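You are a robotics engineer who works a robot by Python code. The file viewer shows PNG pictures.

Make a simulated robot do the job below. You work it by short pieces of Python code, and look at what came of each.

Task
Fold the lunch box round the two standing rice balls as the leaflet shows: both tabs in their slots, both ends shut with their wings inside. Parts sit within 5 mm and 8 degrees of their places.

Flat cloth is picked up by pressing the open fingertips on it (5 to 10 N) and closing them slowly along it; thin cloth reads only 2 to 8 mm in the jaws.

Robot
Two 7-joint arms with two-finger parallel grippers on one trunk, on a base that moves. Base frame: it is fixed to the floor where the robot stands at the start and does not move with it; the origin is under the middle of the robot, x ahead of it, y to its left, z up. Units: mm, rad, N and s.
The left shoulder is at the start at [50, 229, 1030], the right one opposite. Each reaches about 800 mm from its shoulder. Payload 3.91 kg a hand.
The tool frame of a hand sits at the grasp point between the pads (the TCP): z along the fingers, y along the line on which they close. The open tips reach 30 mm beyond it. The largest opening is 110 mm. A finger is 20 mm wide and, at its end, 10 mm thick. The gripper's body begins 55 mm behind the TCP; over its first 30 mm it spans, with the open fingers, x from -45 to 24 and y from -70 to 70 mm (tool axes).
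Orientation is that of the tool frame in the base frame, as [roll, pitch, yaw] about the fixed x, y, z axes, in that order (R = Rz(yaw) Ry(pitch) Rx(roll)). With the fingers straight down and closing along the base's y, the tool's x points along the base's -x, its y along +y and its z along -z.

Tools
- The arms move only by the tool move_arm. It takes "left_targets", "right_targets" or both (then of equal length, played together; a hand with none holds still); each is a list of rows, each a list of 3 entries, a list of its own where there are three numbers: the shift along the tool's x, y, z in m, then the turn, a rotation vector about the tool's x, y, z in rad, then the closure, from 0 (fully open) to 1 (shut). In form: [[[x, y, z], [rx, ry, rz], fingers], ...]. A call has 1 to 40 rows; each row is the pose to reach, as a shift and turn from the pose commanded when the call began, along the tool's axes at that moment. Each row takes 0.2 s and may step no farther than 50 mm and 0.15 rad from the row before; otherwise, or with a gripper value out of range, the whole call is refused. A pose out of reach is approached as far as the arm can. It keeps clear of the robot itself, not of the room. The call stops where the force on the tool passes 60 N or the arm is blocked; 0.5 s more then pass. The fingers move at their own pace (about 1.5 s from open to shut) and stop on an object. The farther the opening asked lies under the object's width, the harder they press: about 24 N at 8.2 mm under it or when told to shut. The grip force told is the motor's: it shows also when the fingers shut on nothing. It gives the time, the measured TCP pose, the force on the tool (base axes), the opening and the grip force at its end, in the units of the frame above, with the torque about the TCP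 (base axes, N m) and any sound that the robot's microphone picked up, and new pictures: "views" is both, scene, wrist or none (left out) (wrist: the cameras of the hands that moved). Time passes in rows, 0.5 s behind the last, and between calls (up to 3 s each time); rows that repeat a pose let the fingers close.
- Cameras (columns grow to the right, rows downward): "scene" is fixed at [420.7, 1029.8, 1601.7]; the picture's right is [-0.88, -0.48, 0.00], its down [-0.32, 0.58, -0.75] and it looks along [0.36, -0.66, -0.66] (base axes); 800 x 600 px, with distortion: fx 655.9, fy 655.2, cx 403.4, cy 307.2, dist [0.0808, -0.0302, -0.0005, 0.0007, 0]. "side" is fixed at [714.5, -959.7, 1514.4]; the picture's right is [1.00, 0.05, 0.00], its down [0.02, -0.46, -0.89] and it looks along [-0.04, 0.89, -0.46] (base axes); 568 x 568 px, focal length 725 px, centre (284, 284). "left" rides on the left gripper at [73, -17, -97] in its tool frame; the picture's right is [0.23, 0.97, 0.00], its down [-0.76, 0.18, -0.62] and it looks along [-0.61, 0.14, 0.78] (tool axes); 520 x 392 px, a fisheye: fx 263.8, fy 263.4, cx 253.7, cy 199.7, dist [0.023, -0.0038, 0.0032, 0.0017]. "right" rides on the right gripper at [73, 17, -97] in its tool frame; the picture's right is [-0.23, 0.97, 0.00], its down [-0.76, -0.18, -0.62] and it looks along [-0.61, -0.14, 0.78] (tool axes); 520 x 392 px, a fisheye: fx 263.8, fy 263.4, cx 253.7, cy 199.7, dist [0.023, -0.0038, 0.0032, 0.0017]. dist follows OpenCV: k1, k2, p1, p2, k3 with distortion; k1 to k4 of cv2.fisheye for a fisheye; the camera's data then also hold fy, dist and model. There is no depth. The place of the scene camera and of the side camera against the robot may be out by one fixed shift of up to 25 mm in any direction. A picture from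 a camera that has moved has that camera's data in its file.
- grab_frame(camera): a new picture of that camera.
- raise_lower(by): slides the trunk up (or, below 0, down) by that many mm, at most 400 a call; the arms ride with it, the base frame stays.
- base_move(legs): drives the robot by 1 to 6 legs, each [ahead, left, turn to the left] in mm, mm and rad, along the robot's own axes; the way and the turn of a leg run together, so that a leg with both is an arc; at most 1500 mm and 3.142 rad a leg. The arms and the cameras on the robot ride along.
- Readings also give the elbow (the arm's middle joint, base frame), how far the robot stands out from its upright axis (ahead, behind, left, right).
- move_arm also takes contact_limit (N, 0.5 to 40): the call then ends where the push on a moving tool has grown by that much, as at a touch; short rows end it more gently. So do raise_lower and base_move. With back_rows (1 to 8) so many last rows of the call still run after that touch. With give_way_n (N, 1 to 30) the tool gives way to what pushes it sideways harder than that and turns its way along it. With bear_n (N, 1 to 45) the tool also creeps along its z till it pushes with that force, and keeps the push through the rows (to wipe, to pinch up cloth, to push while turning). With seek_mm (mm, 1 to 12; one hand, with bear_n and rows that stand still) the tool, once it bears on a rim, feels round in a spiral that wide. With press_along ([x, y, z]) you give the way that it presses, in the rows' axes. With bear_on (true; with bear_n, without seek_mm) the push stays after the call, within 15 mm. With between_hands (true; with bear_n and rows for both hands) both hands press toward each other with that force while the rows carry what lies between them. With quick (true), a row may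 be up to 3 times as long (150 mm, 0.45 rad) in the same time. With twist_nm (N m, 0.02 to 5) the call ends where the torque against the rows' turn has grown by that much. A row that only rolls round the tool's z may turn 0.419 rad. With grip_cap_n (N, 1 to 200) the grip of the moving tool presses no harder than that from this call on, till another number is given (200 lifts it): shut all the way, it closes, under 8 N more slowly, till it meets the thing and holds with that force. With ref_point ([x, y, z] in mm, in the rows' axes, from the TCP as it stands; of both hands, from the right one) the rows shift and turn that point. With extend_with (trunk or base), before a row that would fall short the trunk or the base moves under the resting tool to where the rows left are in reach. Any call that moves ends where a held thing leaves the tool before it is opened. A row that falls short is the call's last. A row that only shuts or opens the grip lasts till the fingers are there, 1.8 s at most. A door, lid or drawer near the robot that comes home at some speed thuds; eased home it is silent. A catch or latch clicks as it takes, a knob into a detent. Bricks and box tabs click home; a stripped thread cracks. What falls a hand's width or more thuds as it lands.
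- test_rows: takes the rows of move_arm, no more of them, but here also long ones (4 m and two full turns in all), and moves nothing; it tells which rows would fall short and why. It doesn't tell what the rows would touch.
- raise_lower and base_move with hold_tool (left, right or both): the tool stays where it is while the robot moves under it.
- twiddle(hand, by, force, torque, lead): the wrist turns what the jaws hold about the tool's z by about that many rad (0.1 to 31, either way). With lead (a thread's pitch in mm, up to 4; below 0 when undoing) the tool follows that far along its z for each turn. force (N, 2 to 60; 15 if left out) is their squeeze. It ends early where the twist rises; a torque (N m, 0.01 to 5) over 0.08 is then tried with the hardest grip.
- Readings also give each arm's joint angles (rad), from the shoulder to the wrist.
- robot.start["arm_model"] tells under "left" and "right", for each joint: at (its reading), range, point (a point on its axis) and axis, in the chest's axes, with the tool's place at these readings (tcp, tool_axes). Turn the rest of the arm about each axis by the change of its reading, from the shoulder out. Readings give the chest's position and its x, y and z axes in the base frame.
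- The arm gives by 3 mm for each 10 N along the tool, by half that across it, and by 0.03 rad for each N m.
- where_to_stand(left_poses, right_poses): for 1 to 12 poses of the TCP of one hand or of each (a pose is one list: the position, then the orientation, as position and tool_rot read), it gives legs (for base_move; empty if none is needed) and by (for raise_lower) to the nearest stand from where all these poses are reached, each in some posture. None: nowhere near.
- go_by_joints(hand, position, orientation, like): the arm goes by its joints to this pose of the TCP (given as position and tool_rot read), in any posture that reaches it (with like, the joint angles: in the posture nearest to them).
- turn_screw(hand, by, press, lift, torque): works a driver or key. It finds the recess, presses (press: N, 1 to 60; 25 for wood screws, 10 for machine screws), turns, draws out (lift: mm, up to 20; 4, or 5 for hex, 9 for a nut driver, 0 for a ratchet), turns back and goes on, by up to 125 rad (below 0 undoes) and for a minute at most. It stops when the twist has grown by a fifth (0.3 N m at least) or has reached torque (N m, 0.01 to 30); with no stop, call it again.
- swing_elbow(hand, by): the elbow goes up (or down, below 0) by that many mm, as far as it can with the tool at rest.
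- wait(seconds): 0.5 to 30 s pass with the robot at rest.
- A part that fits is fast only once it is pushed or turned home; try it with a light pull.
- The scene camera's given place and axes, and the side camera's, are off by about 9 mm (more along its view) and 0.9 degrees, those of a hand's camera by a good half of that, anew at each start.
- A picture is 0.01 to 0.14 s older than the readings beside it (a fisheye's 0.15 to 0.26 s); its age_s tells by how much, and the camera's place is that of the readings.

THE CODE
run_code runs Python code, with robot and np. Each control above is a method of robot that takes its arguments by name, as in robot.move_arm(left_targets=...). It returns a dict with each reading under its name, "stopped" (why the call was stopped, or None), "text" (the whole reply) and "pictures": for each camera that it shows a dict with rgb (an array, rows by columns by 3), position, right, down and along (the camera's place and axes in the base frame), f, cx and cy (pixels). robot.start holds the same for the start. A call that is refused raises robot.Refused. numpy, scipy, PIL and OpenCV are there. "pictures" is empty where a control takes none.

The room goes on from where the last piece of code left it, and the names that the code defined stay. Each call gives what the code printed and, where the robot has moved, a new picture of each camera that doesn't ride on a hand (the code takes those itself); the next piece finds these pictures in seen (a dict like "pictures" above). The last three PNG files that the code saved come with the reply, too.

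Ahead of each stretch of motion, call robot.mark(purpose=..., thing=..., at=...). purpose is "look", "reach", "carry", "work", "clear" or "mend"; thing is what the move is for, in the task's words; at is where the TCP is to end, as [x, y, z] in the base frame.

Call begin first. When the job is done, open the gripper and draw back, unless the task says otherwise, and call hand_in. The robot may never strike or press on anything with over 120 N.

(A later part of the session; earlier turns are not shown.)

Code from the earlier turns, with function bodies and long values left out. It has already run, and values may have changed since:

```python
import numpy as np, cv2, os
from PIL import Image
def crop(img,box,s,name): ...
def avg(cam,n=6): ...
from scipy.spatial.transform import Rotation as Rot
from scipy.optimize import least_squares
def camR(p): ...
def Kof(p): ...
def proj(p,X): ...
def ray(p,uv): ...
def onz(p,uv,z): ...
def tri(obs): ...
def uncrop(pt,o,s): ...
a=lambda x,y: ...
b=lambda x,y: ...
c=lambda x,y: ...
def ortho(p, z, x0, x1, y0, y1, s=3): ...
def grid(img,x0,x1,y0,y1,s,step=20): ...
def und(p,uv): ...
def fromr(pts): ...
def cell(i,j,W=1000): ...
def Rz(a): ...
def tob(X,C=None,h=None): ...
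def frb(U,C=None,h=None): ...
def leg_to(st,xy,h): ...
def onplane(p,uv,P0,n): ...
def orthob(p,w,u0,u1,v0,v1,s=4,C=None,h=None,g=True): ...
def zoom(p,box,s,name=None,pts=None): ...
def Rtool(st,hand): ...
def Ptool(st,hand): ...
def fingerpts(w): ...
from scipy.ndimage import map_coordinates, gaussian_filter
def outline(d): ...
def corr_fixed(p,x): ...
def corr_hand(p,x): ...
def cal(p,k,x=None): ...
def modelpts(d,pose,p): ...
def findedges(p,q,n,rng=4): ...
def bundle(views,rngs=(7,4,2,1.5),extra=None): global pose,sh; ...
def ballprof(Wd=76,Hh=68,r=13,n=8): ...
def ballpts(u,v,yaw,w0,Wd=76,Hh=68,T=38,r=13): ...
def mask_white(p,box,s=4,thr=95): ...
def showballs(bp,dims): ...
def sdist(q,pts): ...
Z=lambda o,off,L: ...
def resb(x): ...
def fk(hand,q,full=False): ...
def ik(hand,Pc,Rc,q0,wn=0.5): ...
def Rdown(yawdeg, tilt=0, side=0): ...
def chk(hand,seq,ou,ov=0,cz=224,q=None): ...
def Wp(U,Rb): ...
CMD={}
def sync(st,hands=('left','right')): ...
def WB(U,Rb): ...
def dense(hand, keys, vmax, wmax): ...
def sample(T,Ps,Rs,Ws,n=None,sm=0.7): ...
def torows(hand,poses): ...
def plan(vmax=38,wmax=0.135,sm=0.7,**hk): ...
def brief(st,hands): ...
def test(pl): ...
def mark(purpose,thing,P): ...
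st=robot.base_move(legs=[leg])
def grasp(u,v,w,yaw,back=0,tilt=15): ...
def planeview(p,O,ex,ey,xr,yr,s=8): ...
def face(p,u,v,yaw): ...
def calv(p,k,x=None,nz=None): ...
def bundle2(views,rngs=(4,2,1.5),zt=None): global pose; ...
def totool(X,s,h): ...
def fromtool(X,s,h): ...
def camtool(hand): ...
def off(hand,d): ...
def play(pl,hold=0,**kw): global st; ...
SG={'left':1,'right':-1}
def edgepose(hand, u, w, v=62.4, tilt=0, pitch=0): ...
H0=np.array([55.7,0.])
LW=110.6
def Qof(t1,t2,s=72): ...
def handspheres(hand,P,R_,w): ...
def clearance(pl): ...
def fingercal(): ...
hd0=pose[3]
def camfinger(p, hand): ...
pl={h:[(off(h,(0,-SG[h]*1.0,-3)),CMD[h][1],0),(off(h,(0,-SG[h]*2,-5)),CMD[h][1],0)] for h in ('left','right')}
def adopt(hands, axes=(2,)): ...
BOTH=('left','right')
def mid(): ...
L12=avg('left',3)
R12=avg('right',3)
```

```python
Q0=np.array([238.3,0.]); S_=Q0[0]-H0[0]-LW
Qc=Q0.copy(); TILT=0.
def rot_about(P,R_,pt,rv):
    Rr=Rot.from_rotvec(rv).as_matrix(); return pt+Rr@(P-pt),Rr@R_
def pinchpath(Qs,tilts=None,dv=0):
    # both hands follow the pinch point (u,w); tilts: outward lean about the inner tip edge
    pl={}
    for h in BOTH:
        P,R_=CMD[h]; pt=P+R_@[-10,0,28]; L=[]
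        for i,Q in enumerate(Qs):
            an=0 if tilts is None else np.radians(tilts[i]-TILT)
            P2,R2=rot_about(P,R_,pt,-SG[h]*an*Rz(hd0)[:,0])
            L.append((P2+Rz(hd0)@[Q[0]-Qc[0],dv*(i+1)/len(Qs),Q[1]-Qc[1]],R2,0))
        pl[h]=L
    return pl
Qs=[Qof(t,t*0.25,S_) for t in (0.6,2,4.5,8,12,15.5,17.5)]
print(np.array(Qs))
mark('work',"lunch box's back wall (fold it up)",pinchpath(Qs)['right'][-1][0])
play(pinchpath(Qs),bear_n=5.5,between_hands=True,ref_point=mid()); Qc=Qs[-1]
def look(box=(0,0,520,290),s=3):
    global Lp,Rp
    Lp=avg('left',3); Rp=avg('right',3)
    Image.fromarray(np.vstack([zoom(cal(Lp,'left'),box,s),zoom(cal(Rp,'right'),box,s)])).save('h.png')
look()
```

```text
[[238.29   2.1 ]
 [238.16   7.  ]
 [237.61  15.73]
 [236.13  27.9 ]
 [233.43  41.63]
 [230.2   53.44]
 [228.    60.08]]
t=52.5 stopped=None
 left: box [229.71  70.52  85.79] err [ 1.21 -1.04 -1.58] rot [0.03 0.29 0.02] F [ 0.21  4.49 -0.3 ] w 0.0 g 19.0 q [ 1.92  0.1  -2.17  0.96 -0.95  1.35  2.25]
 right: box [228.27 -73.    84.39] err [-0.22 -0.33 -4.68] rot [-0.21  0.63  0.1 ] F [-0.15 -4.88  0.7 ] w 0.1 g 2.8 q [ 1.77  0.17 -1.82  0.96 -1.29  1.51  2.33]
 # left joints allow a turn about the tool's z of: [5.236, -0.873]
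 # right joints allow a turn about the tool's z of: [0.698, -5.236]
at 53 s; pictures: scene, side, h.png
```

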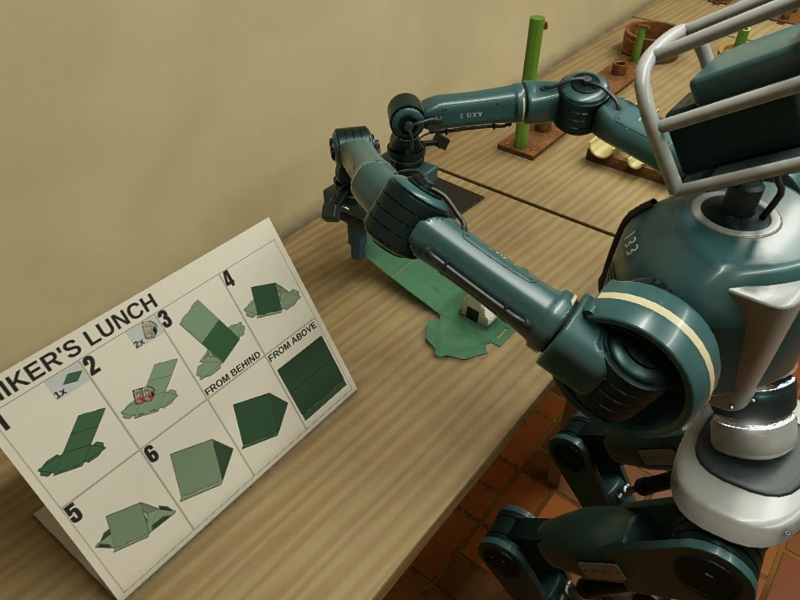

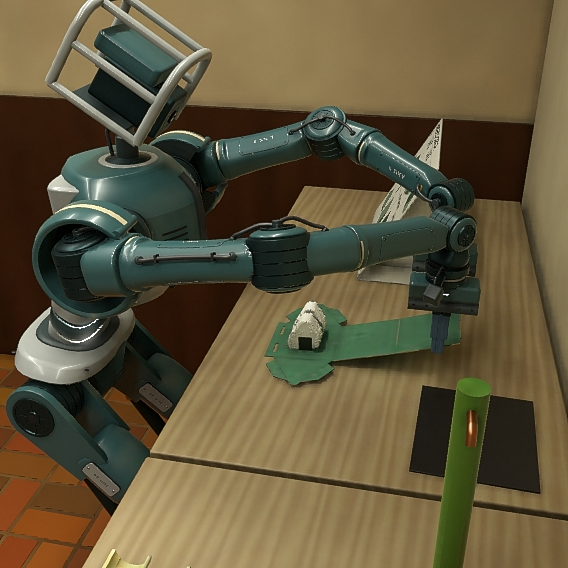

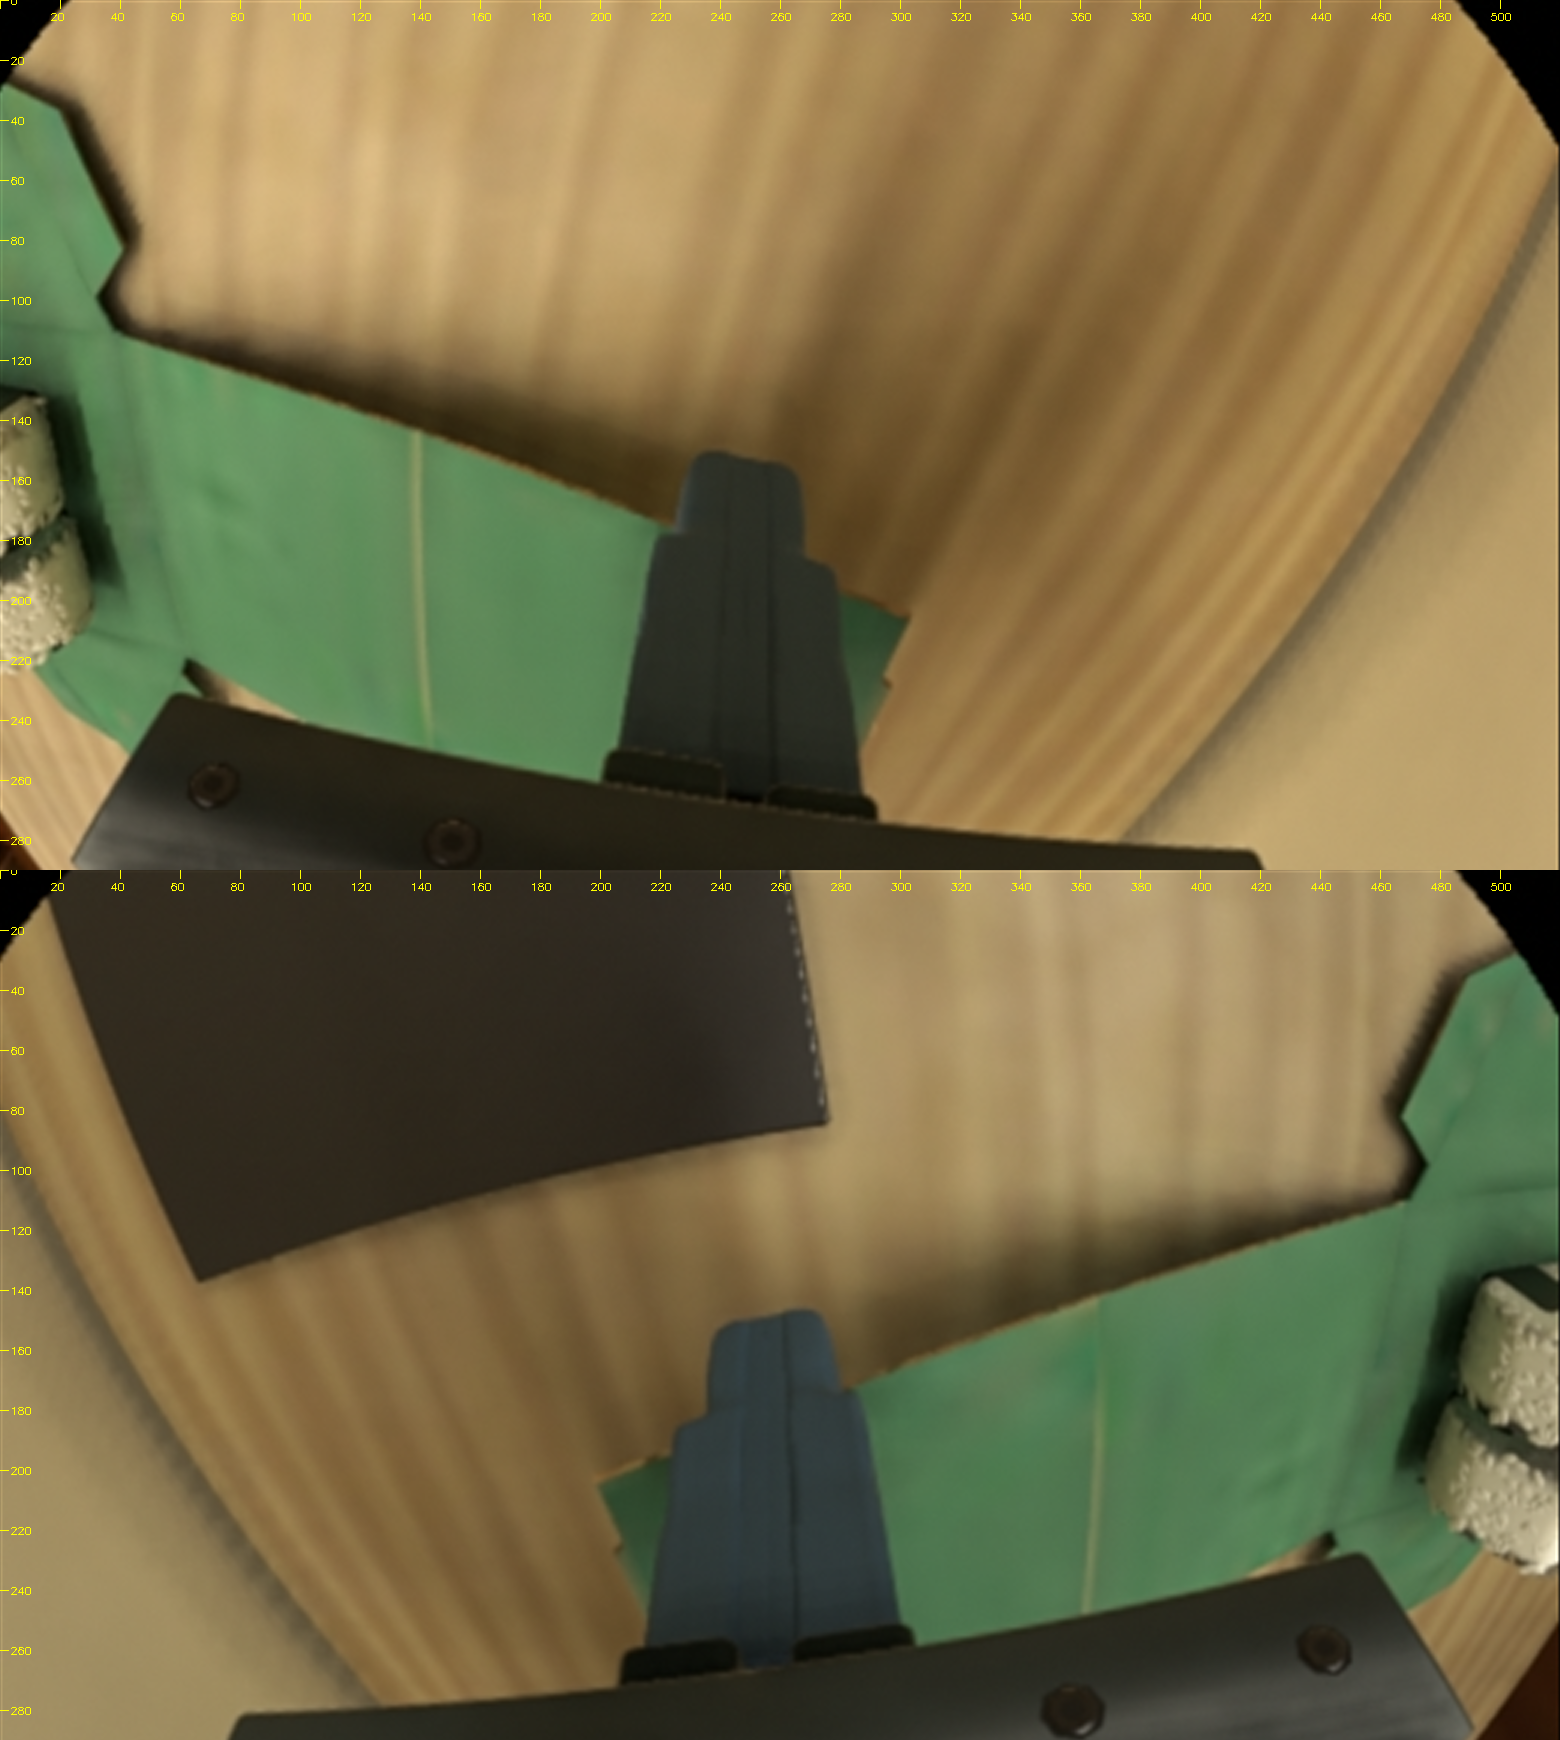

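```python
HW=62.4; UB=55.7; TH=1.5
tipv=146.9
def rotax(P,a_,d,ang):
    return (P-a_)@Rot.from_rotvec(np.array(d,float)/np.linalg.norm(d)*np.radians(ang)).as_matrix().T+a_
BX=dict(u=0,v=0,w=0,yaw=0,pitch=0,roll=0,t1=0,t2=0,eL=0,eR=0,wLf=0,wLb=0,wRf=0,wRb=0)
def panels(b):
    z=TH/2; A=lambda L: np.array([(u,v,z) for u,v in L],float); o={}
    o['base']=A([(-69.9,HW),(UB,HW),(UB,-HW),(-69.9,-HW)])
    o['slotL']=A([(-58.3,46.5),(-53,46.5),(-53,16.3),(-58.3,16.3)]); o['slotR']=o['slotL']*[1,-1,1]
    ur=UB+LW; uf=276.0
    back=A([(UB,HW),(ur,HW),(ur,-HW),(UB,-HW)])
    front=A([(ur,HW),(uf,HW),(uf,46),(uf+2,43.5),(uf+2,19),(uf,16.5),(uf,-16.5),(uf+2,-19),(uf+2,-43.5),(uf,-46),(uf,-HW),(ur,-HW)])
    front=rotax(front,[ur,0,z],[0,-1,0],b['t2'])
    o['back']=rotax(back,[UB,0,z],[0,-1,0],b['t1']); o['front']=rotax(front,[UB,0,z],[0,-1,0],b['t1'])
    for nm,s in(('L',1),('R',-1)):
        f=lambda P: rotax(P,[0,s*HW,z],[s,0,0],b['e'+nm])
        o['end'+nm]=f(A([(-53.5,s*HW),(-47.2,s*72.8),(-11,s*136),(-5.1,s*tipv),(5.1,s*tipv),(11,s*136),(47.2,s*72.8),(53.5,s*HW)]))
        for k,t in(('f',-1),('b',1)):
            W=A([(t*47.2,s*72.8),(t*61.3,s*87.5),(t*39.3,s*126),(t*11,s*136)])
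            o['w'+nm+k]=f(rotax(W,W[0],(W[0]-W[3])*s*t,b['w'+nm+k]))
    Rb=Rot.from_euler('xyz',[b['roll'],-b['pitch'],b['yaw']],degrees=True).as_matrix(); pv=np.array([-69.9,0,0])
    Ry_=Rz(np.radians(b['yaw']))
    return {k:(P-pv)@Rb.T+Ry_@pv+[b['u'],b['v'],b['w']] for k,P in o.items()}
def drawbox(p,b,box,s,col=(255,0,0)):
    im=zoom(p,box,s)
    for k,P in panels(b).items():
        for i in range(len(P)):
            A_,B_=P[i],P[(i+1)%len(P)]; n=max(2,int(np.linalg.norm(B_-A_)/4))
            for q in proj(p,frb(A_+(B_-A_)*np.linspace(0,1,n)[:,None])):
                if np.abs(q).max()<2000: cv2.circle(im,(int(round((q[0]-box[0])*s)),int(round((q[1]-box[1])*s))),1,col,-1)
    return im
FREE={'base':[0,2,3],'back':[0,2],'front':list(range(11)),'endL':[0,2,3,4,6],'endR':[0,2,3,4,6],'wLf':[0,1,2],'wLb':[0,1,2],'wRf':[0,1,2],'wRb':[0,1,2]}
def edgesamples(b,free=None):
    pn=panels(b); P_=[];T_=[];I_=[]
    for k,ids in (free or FREE).items():
        P=pn[k]; c_=P.mean(0)
        for i in ids:
            A_,B_=P[i],P[(i+1)%len(P)]; L=np.linalg.norm(B_-A_)
            if L<5: continue
            n=max(2,int(L/4+0.37)); t=(np.arange(1,n)/n)[:,None]; P_.append(A_+(B_-A_)*t); T_.append(np.tile((B_-A_)/L,(n-1,1))); I_.append(np.tile(c_,(n-1,1)))
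    return np.vstack(P_),np.vstack(T_),np.vstack(I_)
def projedges(p,E):
    P_,T_,I_=E; q=proj(p,frb(P_)); t=proj(p,frb(P_+T_))-q; t/=np.linalg.norm(t,axis=1)[:,None]+1e-9; n=np.stack([-t[:,1],t[:,0]],1)
    d=I_-P_; d-=T_*(d*T_).sum(1)[:,None]; d/=np.linalg.norm(d,axis=1)[:,None]
    n*=-np.sign(((proj(p,frb(P_+d))-q)*n).sum(1))[:,None]; return q,n
def findgreen(p,q,n,rng):
    img=p['rgb'].astype(float)+3; ss=np.arange(-rng-2.5,rng+2.51,0.125); XY=q[:,None,:]+n[:,None,:]*ss[None,:,None]
    r,g,b_=[map_coordinates(img[...,c],[XY[...,1],XY[...,0]],order=1,mode='constant',cval=1) for c in range(3)]
    out=np.full(len(q),np.nan)
    for i in range(len(q)):
        ri,gi,bi=r[i,:6].mean(),g[i,:6].mean(),b_[i,:6].mean(); ro,go=r[i,-6:].mean(),g[i,-6:].mean()
        if not(gi>ri*1.2 and gi>bi*1.25 and ro>go*1.05): continue
        f=g[i]-r[i]; m=(f[:8].mean()+f[-8:].mean())/2; k=np.where((f[:-1]>m)&(f[1:]<=m))[0]
        if len(k)!=1: continue
        k=k[0]; out[i]=ss[k]+0.125*(f[k]-m)/(f[k]-f[k+1])
    return q+n*out[:,None]
def fitbox(cams,keys,rngs=(8,4,2),free=None,pts=(),sig=0.9):
    # cams: list of (kind, calibrated picture); hand cameras get a small offset of their own
    hv=[i for i,(k,p) in enumerate(cams) if k in BOTH]; x=np.r_[[BX[k] for k in keys],np.zeros(6*len(hv))]; nk=len(keys); x00=x.copy()
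    def un(x):
        b=dict(BX); b.update(zip(keys,x[:nk])); return b,[corr_hand(p,x[nk+6*hv.index(i):][:6]) if i in hv else p for i,(k,p) in enumerate(cams)]
    for rng in rngs:
        b,cs=un(x); E=edgesamples(b,free); obs=[findgreen(p,*projedges(p,E),rng) for p in cs]
        def res(x):
            b,cs=un(x); E=edgesamples(b,free); r=[]
            for p,o in zip(cs,obs):
                q,n=projedges(p,E); e=((o-q)*n).sum(1); r.append(e[~np.isnan(e)]/0.6)
            pn=panels(b)
            for ci,k,j,uv in pts: r.append((proj(cs[ci],frb(pn[k][j]))[0]-uv)/0.4)
            return np.concatenate(r+[x[nk:]/np.tile([sig]*3+[.002]*3,len(hv)),(x[:nk]-x00[:nk])/30])
        so=least_squares(res,x,loss='soft_l1',x_scale='jac',max_nfev=25); x=so.x
    b,cs=un(x); BX.update(b); sdv=np.sqrt(np.diag(np.linalg.inv(so.jac.T@so.jac)))
    print([int((~np.isnan(o[:,0])).sum()) for o in obs],'rms',round(float(np.std(so.fun)*0.6),2),{k:(round(float(BX[k]),1),round(float(s_),1)) for k,s_ in zip(keys,sdv)},x[nk:].reshape(-1,6)[:,:3].ravel())
    return cs
def grab4():
    return [('scene',calv(avg('scene',3),'scene')),('side',calv(avg('side',3),'side')),('left',cal(avg('left',3),'left')),('right',cal(avg('right',3),'right'))]
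def show4(cs,sb=(340,200,560,370),db=(250,240,470,410),hb=(0,0,520,300)):
    top=np.hstack([drawbox(cs[0],BX,sb,3.6),drawbox(cs[1],BX,db,3.6)]); Image.fromarray(top).save('f.png')
    s=1560/(hb[2]-hb[0]); Image.fromarray(np.vstack([drawbox(cs[2],BX,hb,s),drawbox(cs[3],BX,hb,s)])).save('h.png')
def tips(cs):
    for h,p in zip(BOTH,cs[2:]):
        Pt,Rt=camfinger(p,h); T_=tob(Pt+Rt@[-10,0,30]); F=panels(BX)['front']; i,j=(0,1) if h=='left' else (11,10)
        d=(F[j]-F[i])/np.linalg.norm(F[j]-F[i]); nn=np.cross(d,[0,1,0])
        print(h,'tip',T_,'s',round(float((T_-F[i])@d),1),'above inner face',round(float((T_-F[i])@nn),1))
BX.update(t1=14,t2=8,pitch=2,u=-2)
c4=grab4(); cs=fitbox(c4,['u','v','yaw','pitch','t1','t2','eL','eR']); show4(cs); tips(cs)
```

```text
[109, 202, 104, 92] rms 0.35 {'u': (-2.2, 0.1), 'v': (0.1, 0.2), 'yaw': (-0.3, 0.1), 'pitch': (3.1, 0.1), 't1': (12.6, 0.2), 't2': (2.3, 0.2), 'eL': (0.7, 0.2), 'eR': (1.2, 0.2)} [-0.22  0.19 -0.07 -0.39 -1.44  1.37]
left tip [229.28  61.06  57.8 ] s 72.1 above inner face -1.8
right tip [228.06 -62.22  56.25] s 71.0 above inner face -3.1
at 53 s; pictures: f.png, h.png
```

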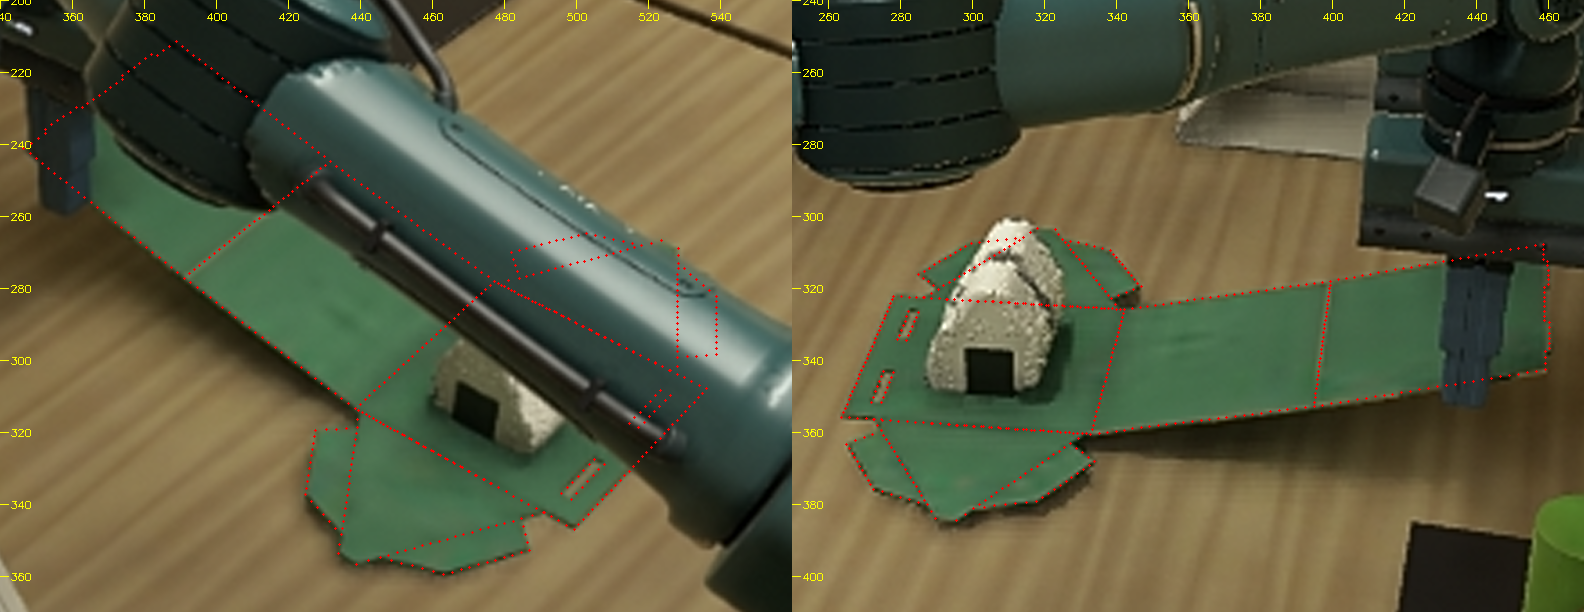

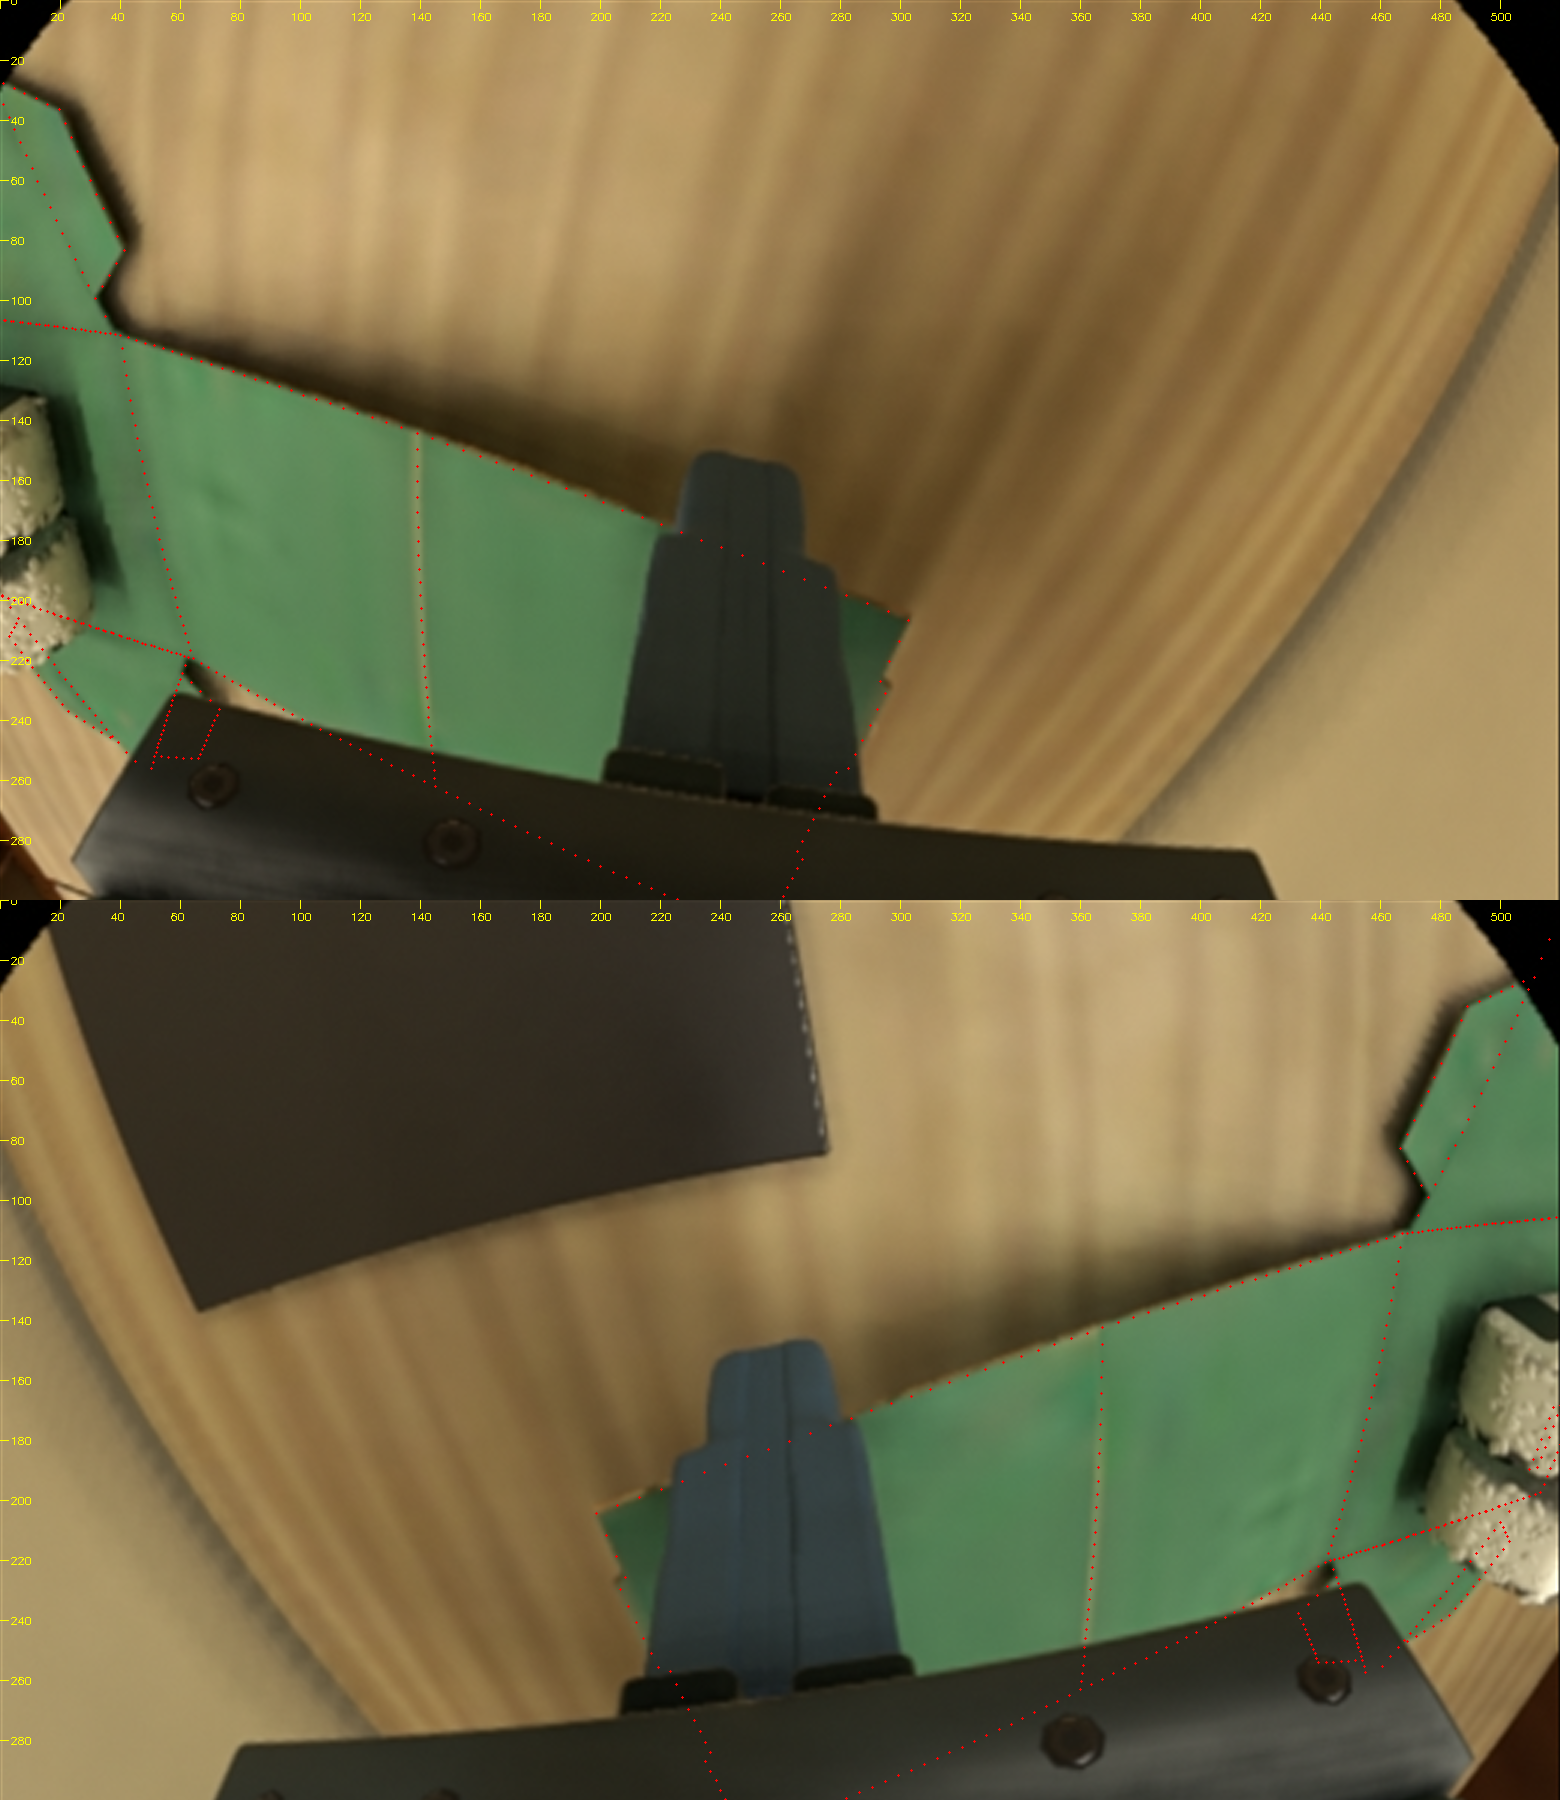

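```python
adopt(BOTH,(1,))
# measured pinch point: the hands fell about 3 mm short of the last row in height
for h in BOTH: CMD[h]=(CMD[h][0]+[0,0,-2.5],CMD[h][1])
Qc=np.array([228.3,57.6]); H0=np.array([53.5,0.])
Qs=[Qof(t,t2,S_)-[0,0] for t,t2 in ((18.3,4),(21,5),(25,6),(29.5,7),(33.5,8),(36,9),(36.5,9))]
tl=[0,0.3,0.8,1.4,2,2.5,2.5]
print(np.array(Qs))
mark('work',"lunch box's back wall (fold it up)",pinchpath(Qs)['right'][-1][0])
play(pinchpath(Qs,tl),hold=1,bear_n=5,between_hands=True); Qc=Qs[-1]; TILT=tl[-1]
BX.update(t1=33,t2=6,pitch=3,u=-3)
c4=grab4(); cs=fitbox(c4,['u','v','yaw','pitch','t1','t2','eL','eR'],rngs=(12,6,3,2)); show4(cs); tips(cs)
```

```text
[[225.12  62.05]
 [221.47  71.2 ]
 [215.45  83.82]
 [207.64  97.29]
 [199.65 108.75]
 [193.89 115.92]
 [192.87 117.14]]
t=54.5 stopped=None
 left: box [194.87  72.59 145.39] err [1.81 0.85 1.44] rot [-0.45  0.5  -0.38] F [0.77 5.48 0.2 ] w 0.0 g 18.6 q [ 2.08  0.21 -2.13  1.18 -0.92  1.38  2.34]
 right: box [192.63 -74.2  144.39] err [-0.43  0.01 -1.26] rot [-0.27  0.61 -0.07] F [-0.39 -4.62 -0.6 ] w 0.1 g 2.2 q [ 1.88  0.27 -1.77  1.17 -1.23  1.57  2.44]
 # left joints allow a turn about the tool's z of: [5.411, -0.873]
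 # right joints allow a turn about the tool's z of: [0.524, -5.411]
[105, 170, 154, 149] rms 0.35 {'u': (-19.1, 0.1), 'v': (0.2, 0.2), 'yaw': (-0.2, 0.1), 'pitch': (15.1, 0.1), 't1': (11.6, 0.2), 't2': (3.2, 0.2), 'eL': (0.4, 0.2), 'eR': (0.6, 0.2)} [ 0.23 -1.54 -1.38  1.38 -2.28 -0.47]
left tip [193.74  62.51 118.86] s 72.1 above inner face -0.1
right tip [192.93 -62.54 116.7 ] s 70.7 above inner face -1.7
at 55 s; pictures: scene, side, f.png, h.png
```

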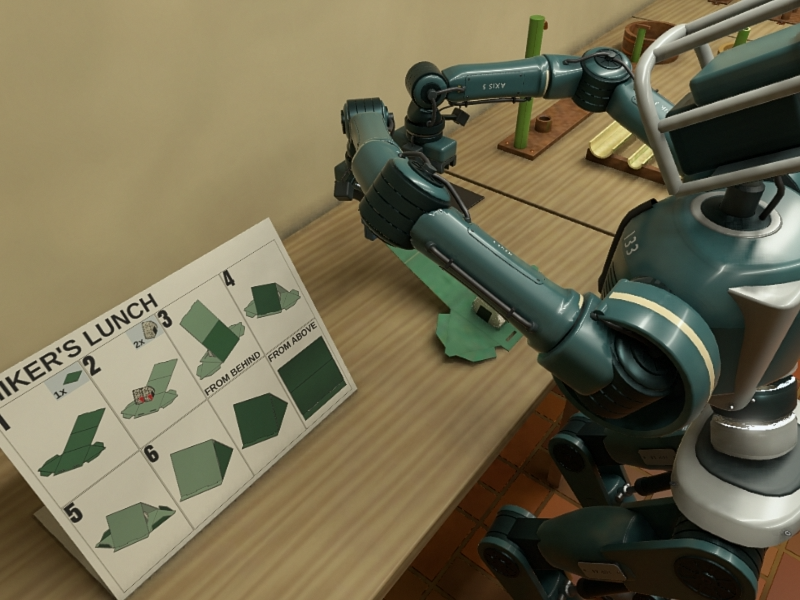

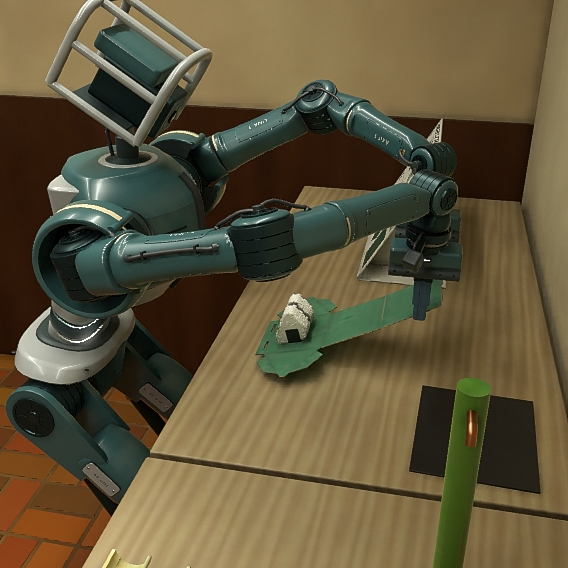

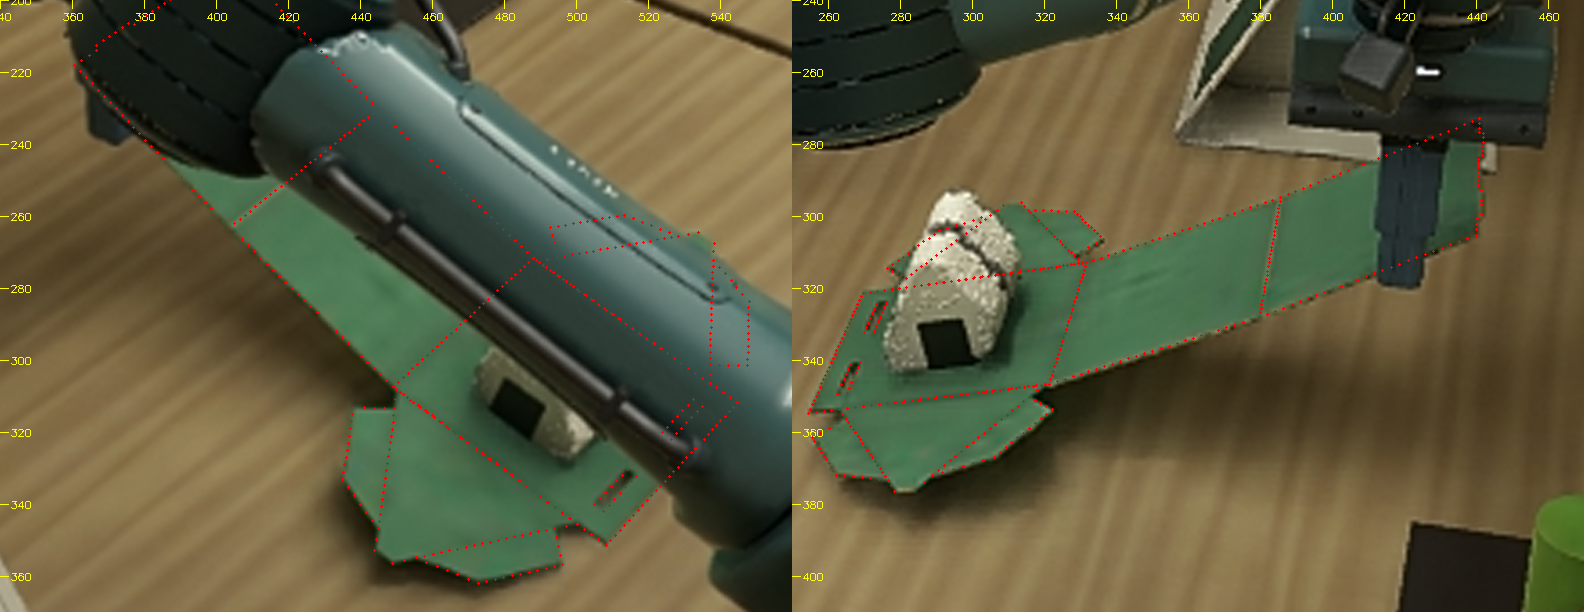

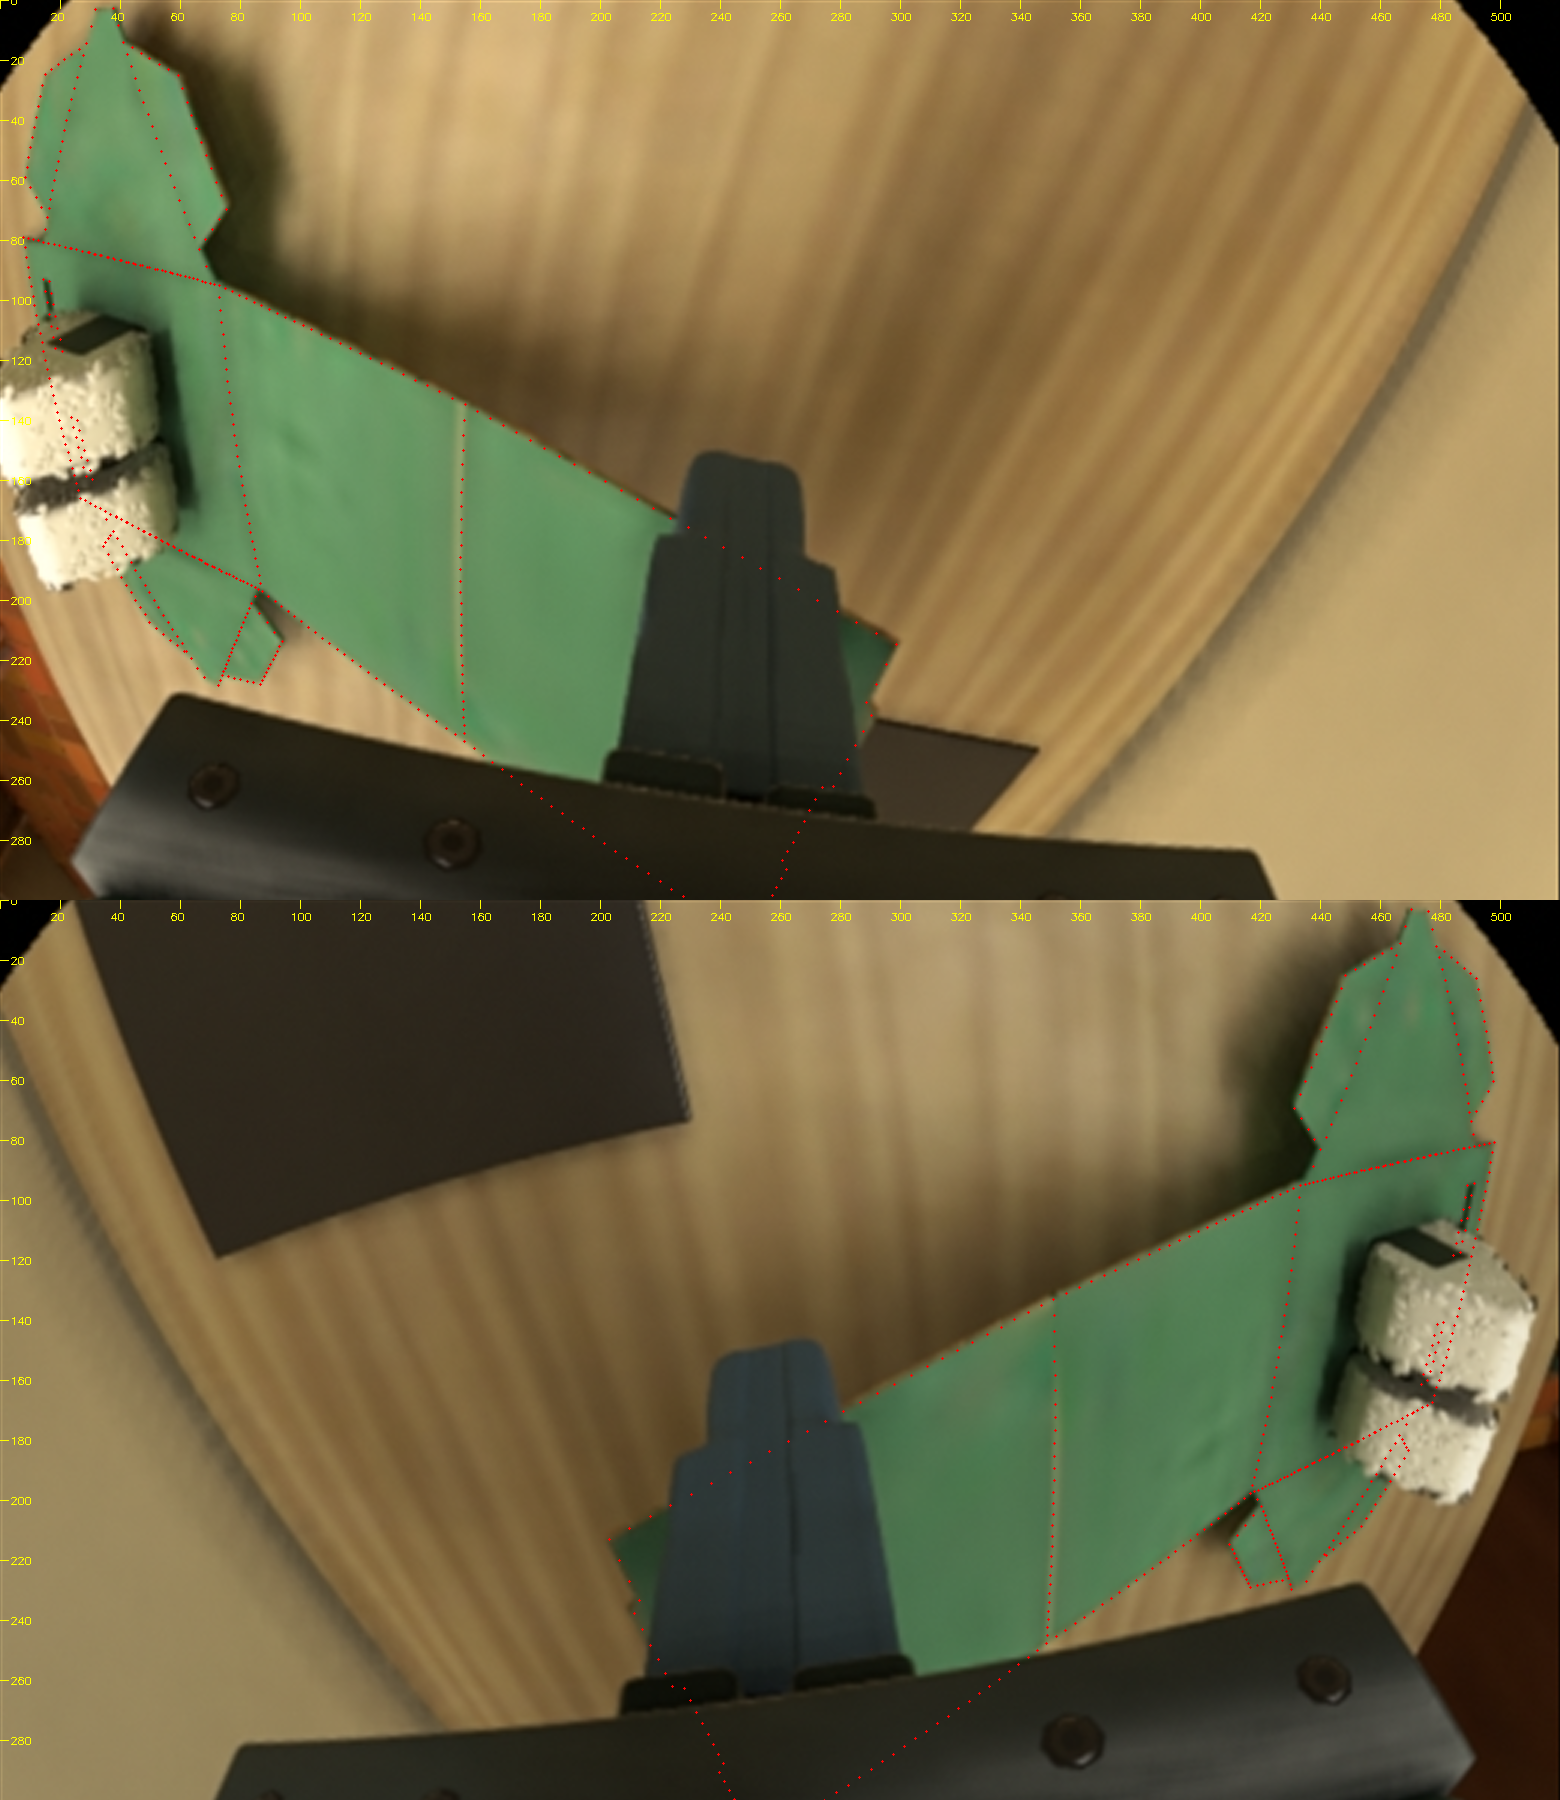

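```python
adopt(BOTH,(1,))
def Qmodel(s=71.5,**kw):
    F=panels({**BX,**kw})['front']; A_=(F[0]+F[11])/2; B_=(F[1]+F[10])/2; d=(B_-A_)/np.linalg.norm(B_-A_); return (A_+s*d)[[0,2]]
Qnow=Qmodel(); print(Qnow)
seq=[(14.6,11.6,3.2),(12.8,11.7,3.2),(10,12,3.2),(7,12,3.2),(4.2,12,3.2),(2,12,3.2),(0.5,12,3),(0,10.5,2.6),(0,7.5,2),(0,4.5,1.2),(0,2,0.5),(0,0.8,0.2)]
Qs=[Qmodel(pitch=p_,t1=a_,t2=b_)-Qnow+Qc for p_,a_,b_ in seq]; print(np.array(Qs))
mark('mend','lunch box (lay the tipped floor back on the table)',pinchpath(Qs)['right'][-1][0])
play(pinchpath(Qs),hold=1,bear_n=4.5,between_hands=True); Qc=Qs[-1]; adopt(BOTH,(1,))
BX.update(t1=1,t2=0,pitch=0,eL=0,eR=0)
c4=grab4(); cs=fitbox(c4,['u','v','yaw','pitch','t1','t2'],rngs=(8,4,2)); show4(cs); tips(cs)
```

```text
[192.95 118.59]
[[193.82 114.87]
 [197.2  106.21]
 [201.74  92.98]
 [206.28  77.63]
 [209.79  63.1 ]
 [212.05  51.58]
 [213.4   43.44]
 [214.92  35.66]
 [216.71  25.54]
 [217.94  15.08]
 [218.5    6.28]
 [218.62   2.09]]
t=57.6 stopped=None
 left: box [218.24  59.02  30.79] err [ -0.57 -13.57   1.88] rot [-0.33  0.15 -0.27] F [ 0.49  0.08 -0.7 ] w 0.0 g 18.3 q [ 1.84  0.13 -2.18  1.05 -1.    1.21  2.31]
 right: box [218.68 -61.44  29.79] err [-0.13 12.76 -0.82] rot [-0.09  0.15 -0.07] F [ 0.27 -0.46  0.4 ] w 0.1 g 2.8 q [ 1.68  0.2  -1.83  1.04 -1.33  1.39  2.38]
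 # left joints allow a turn about the tool's z of: [5.411, -0.873]
 # right joints allow a turn about the tool's z of: [0.698, -5.411]
[125, 203, 75, 71] rms 0.26 {'u': (-19.2, 0.1), 'v': (-0.1, 0.1), 'yaw': (-0.2, 0.1), 'pitch': (0.5, 0.1), 't1': (-0.5, 0.2), 't2': (0.6, 0.2)} [ 0.56 -0.91 -0.21  1.07 -0.09  0.57]
left tip [218.89  48.32   3.33] s 71.6 above inner face 0.9
right tip [218.04 -48.9    2.45] s 71.1 above inner face 0.0
at 58 s; pictures: scene, side, f.png, h.png
```

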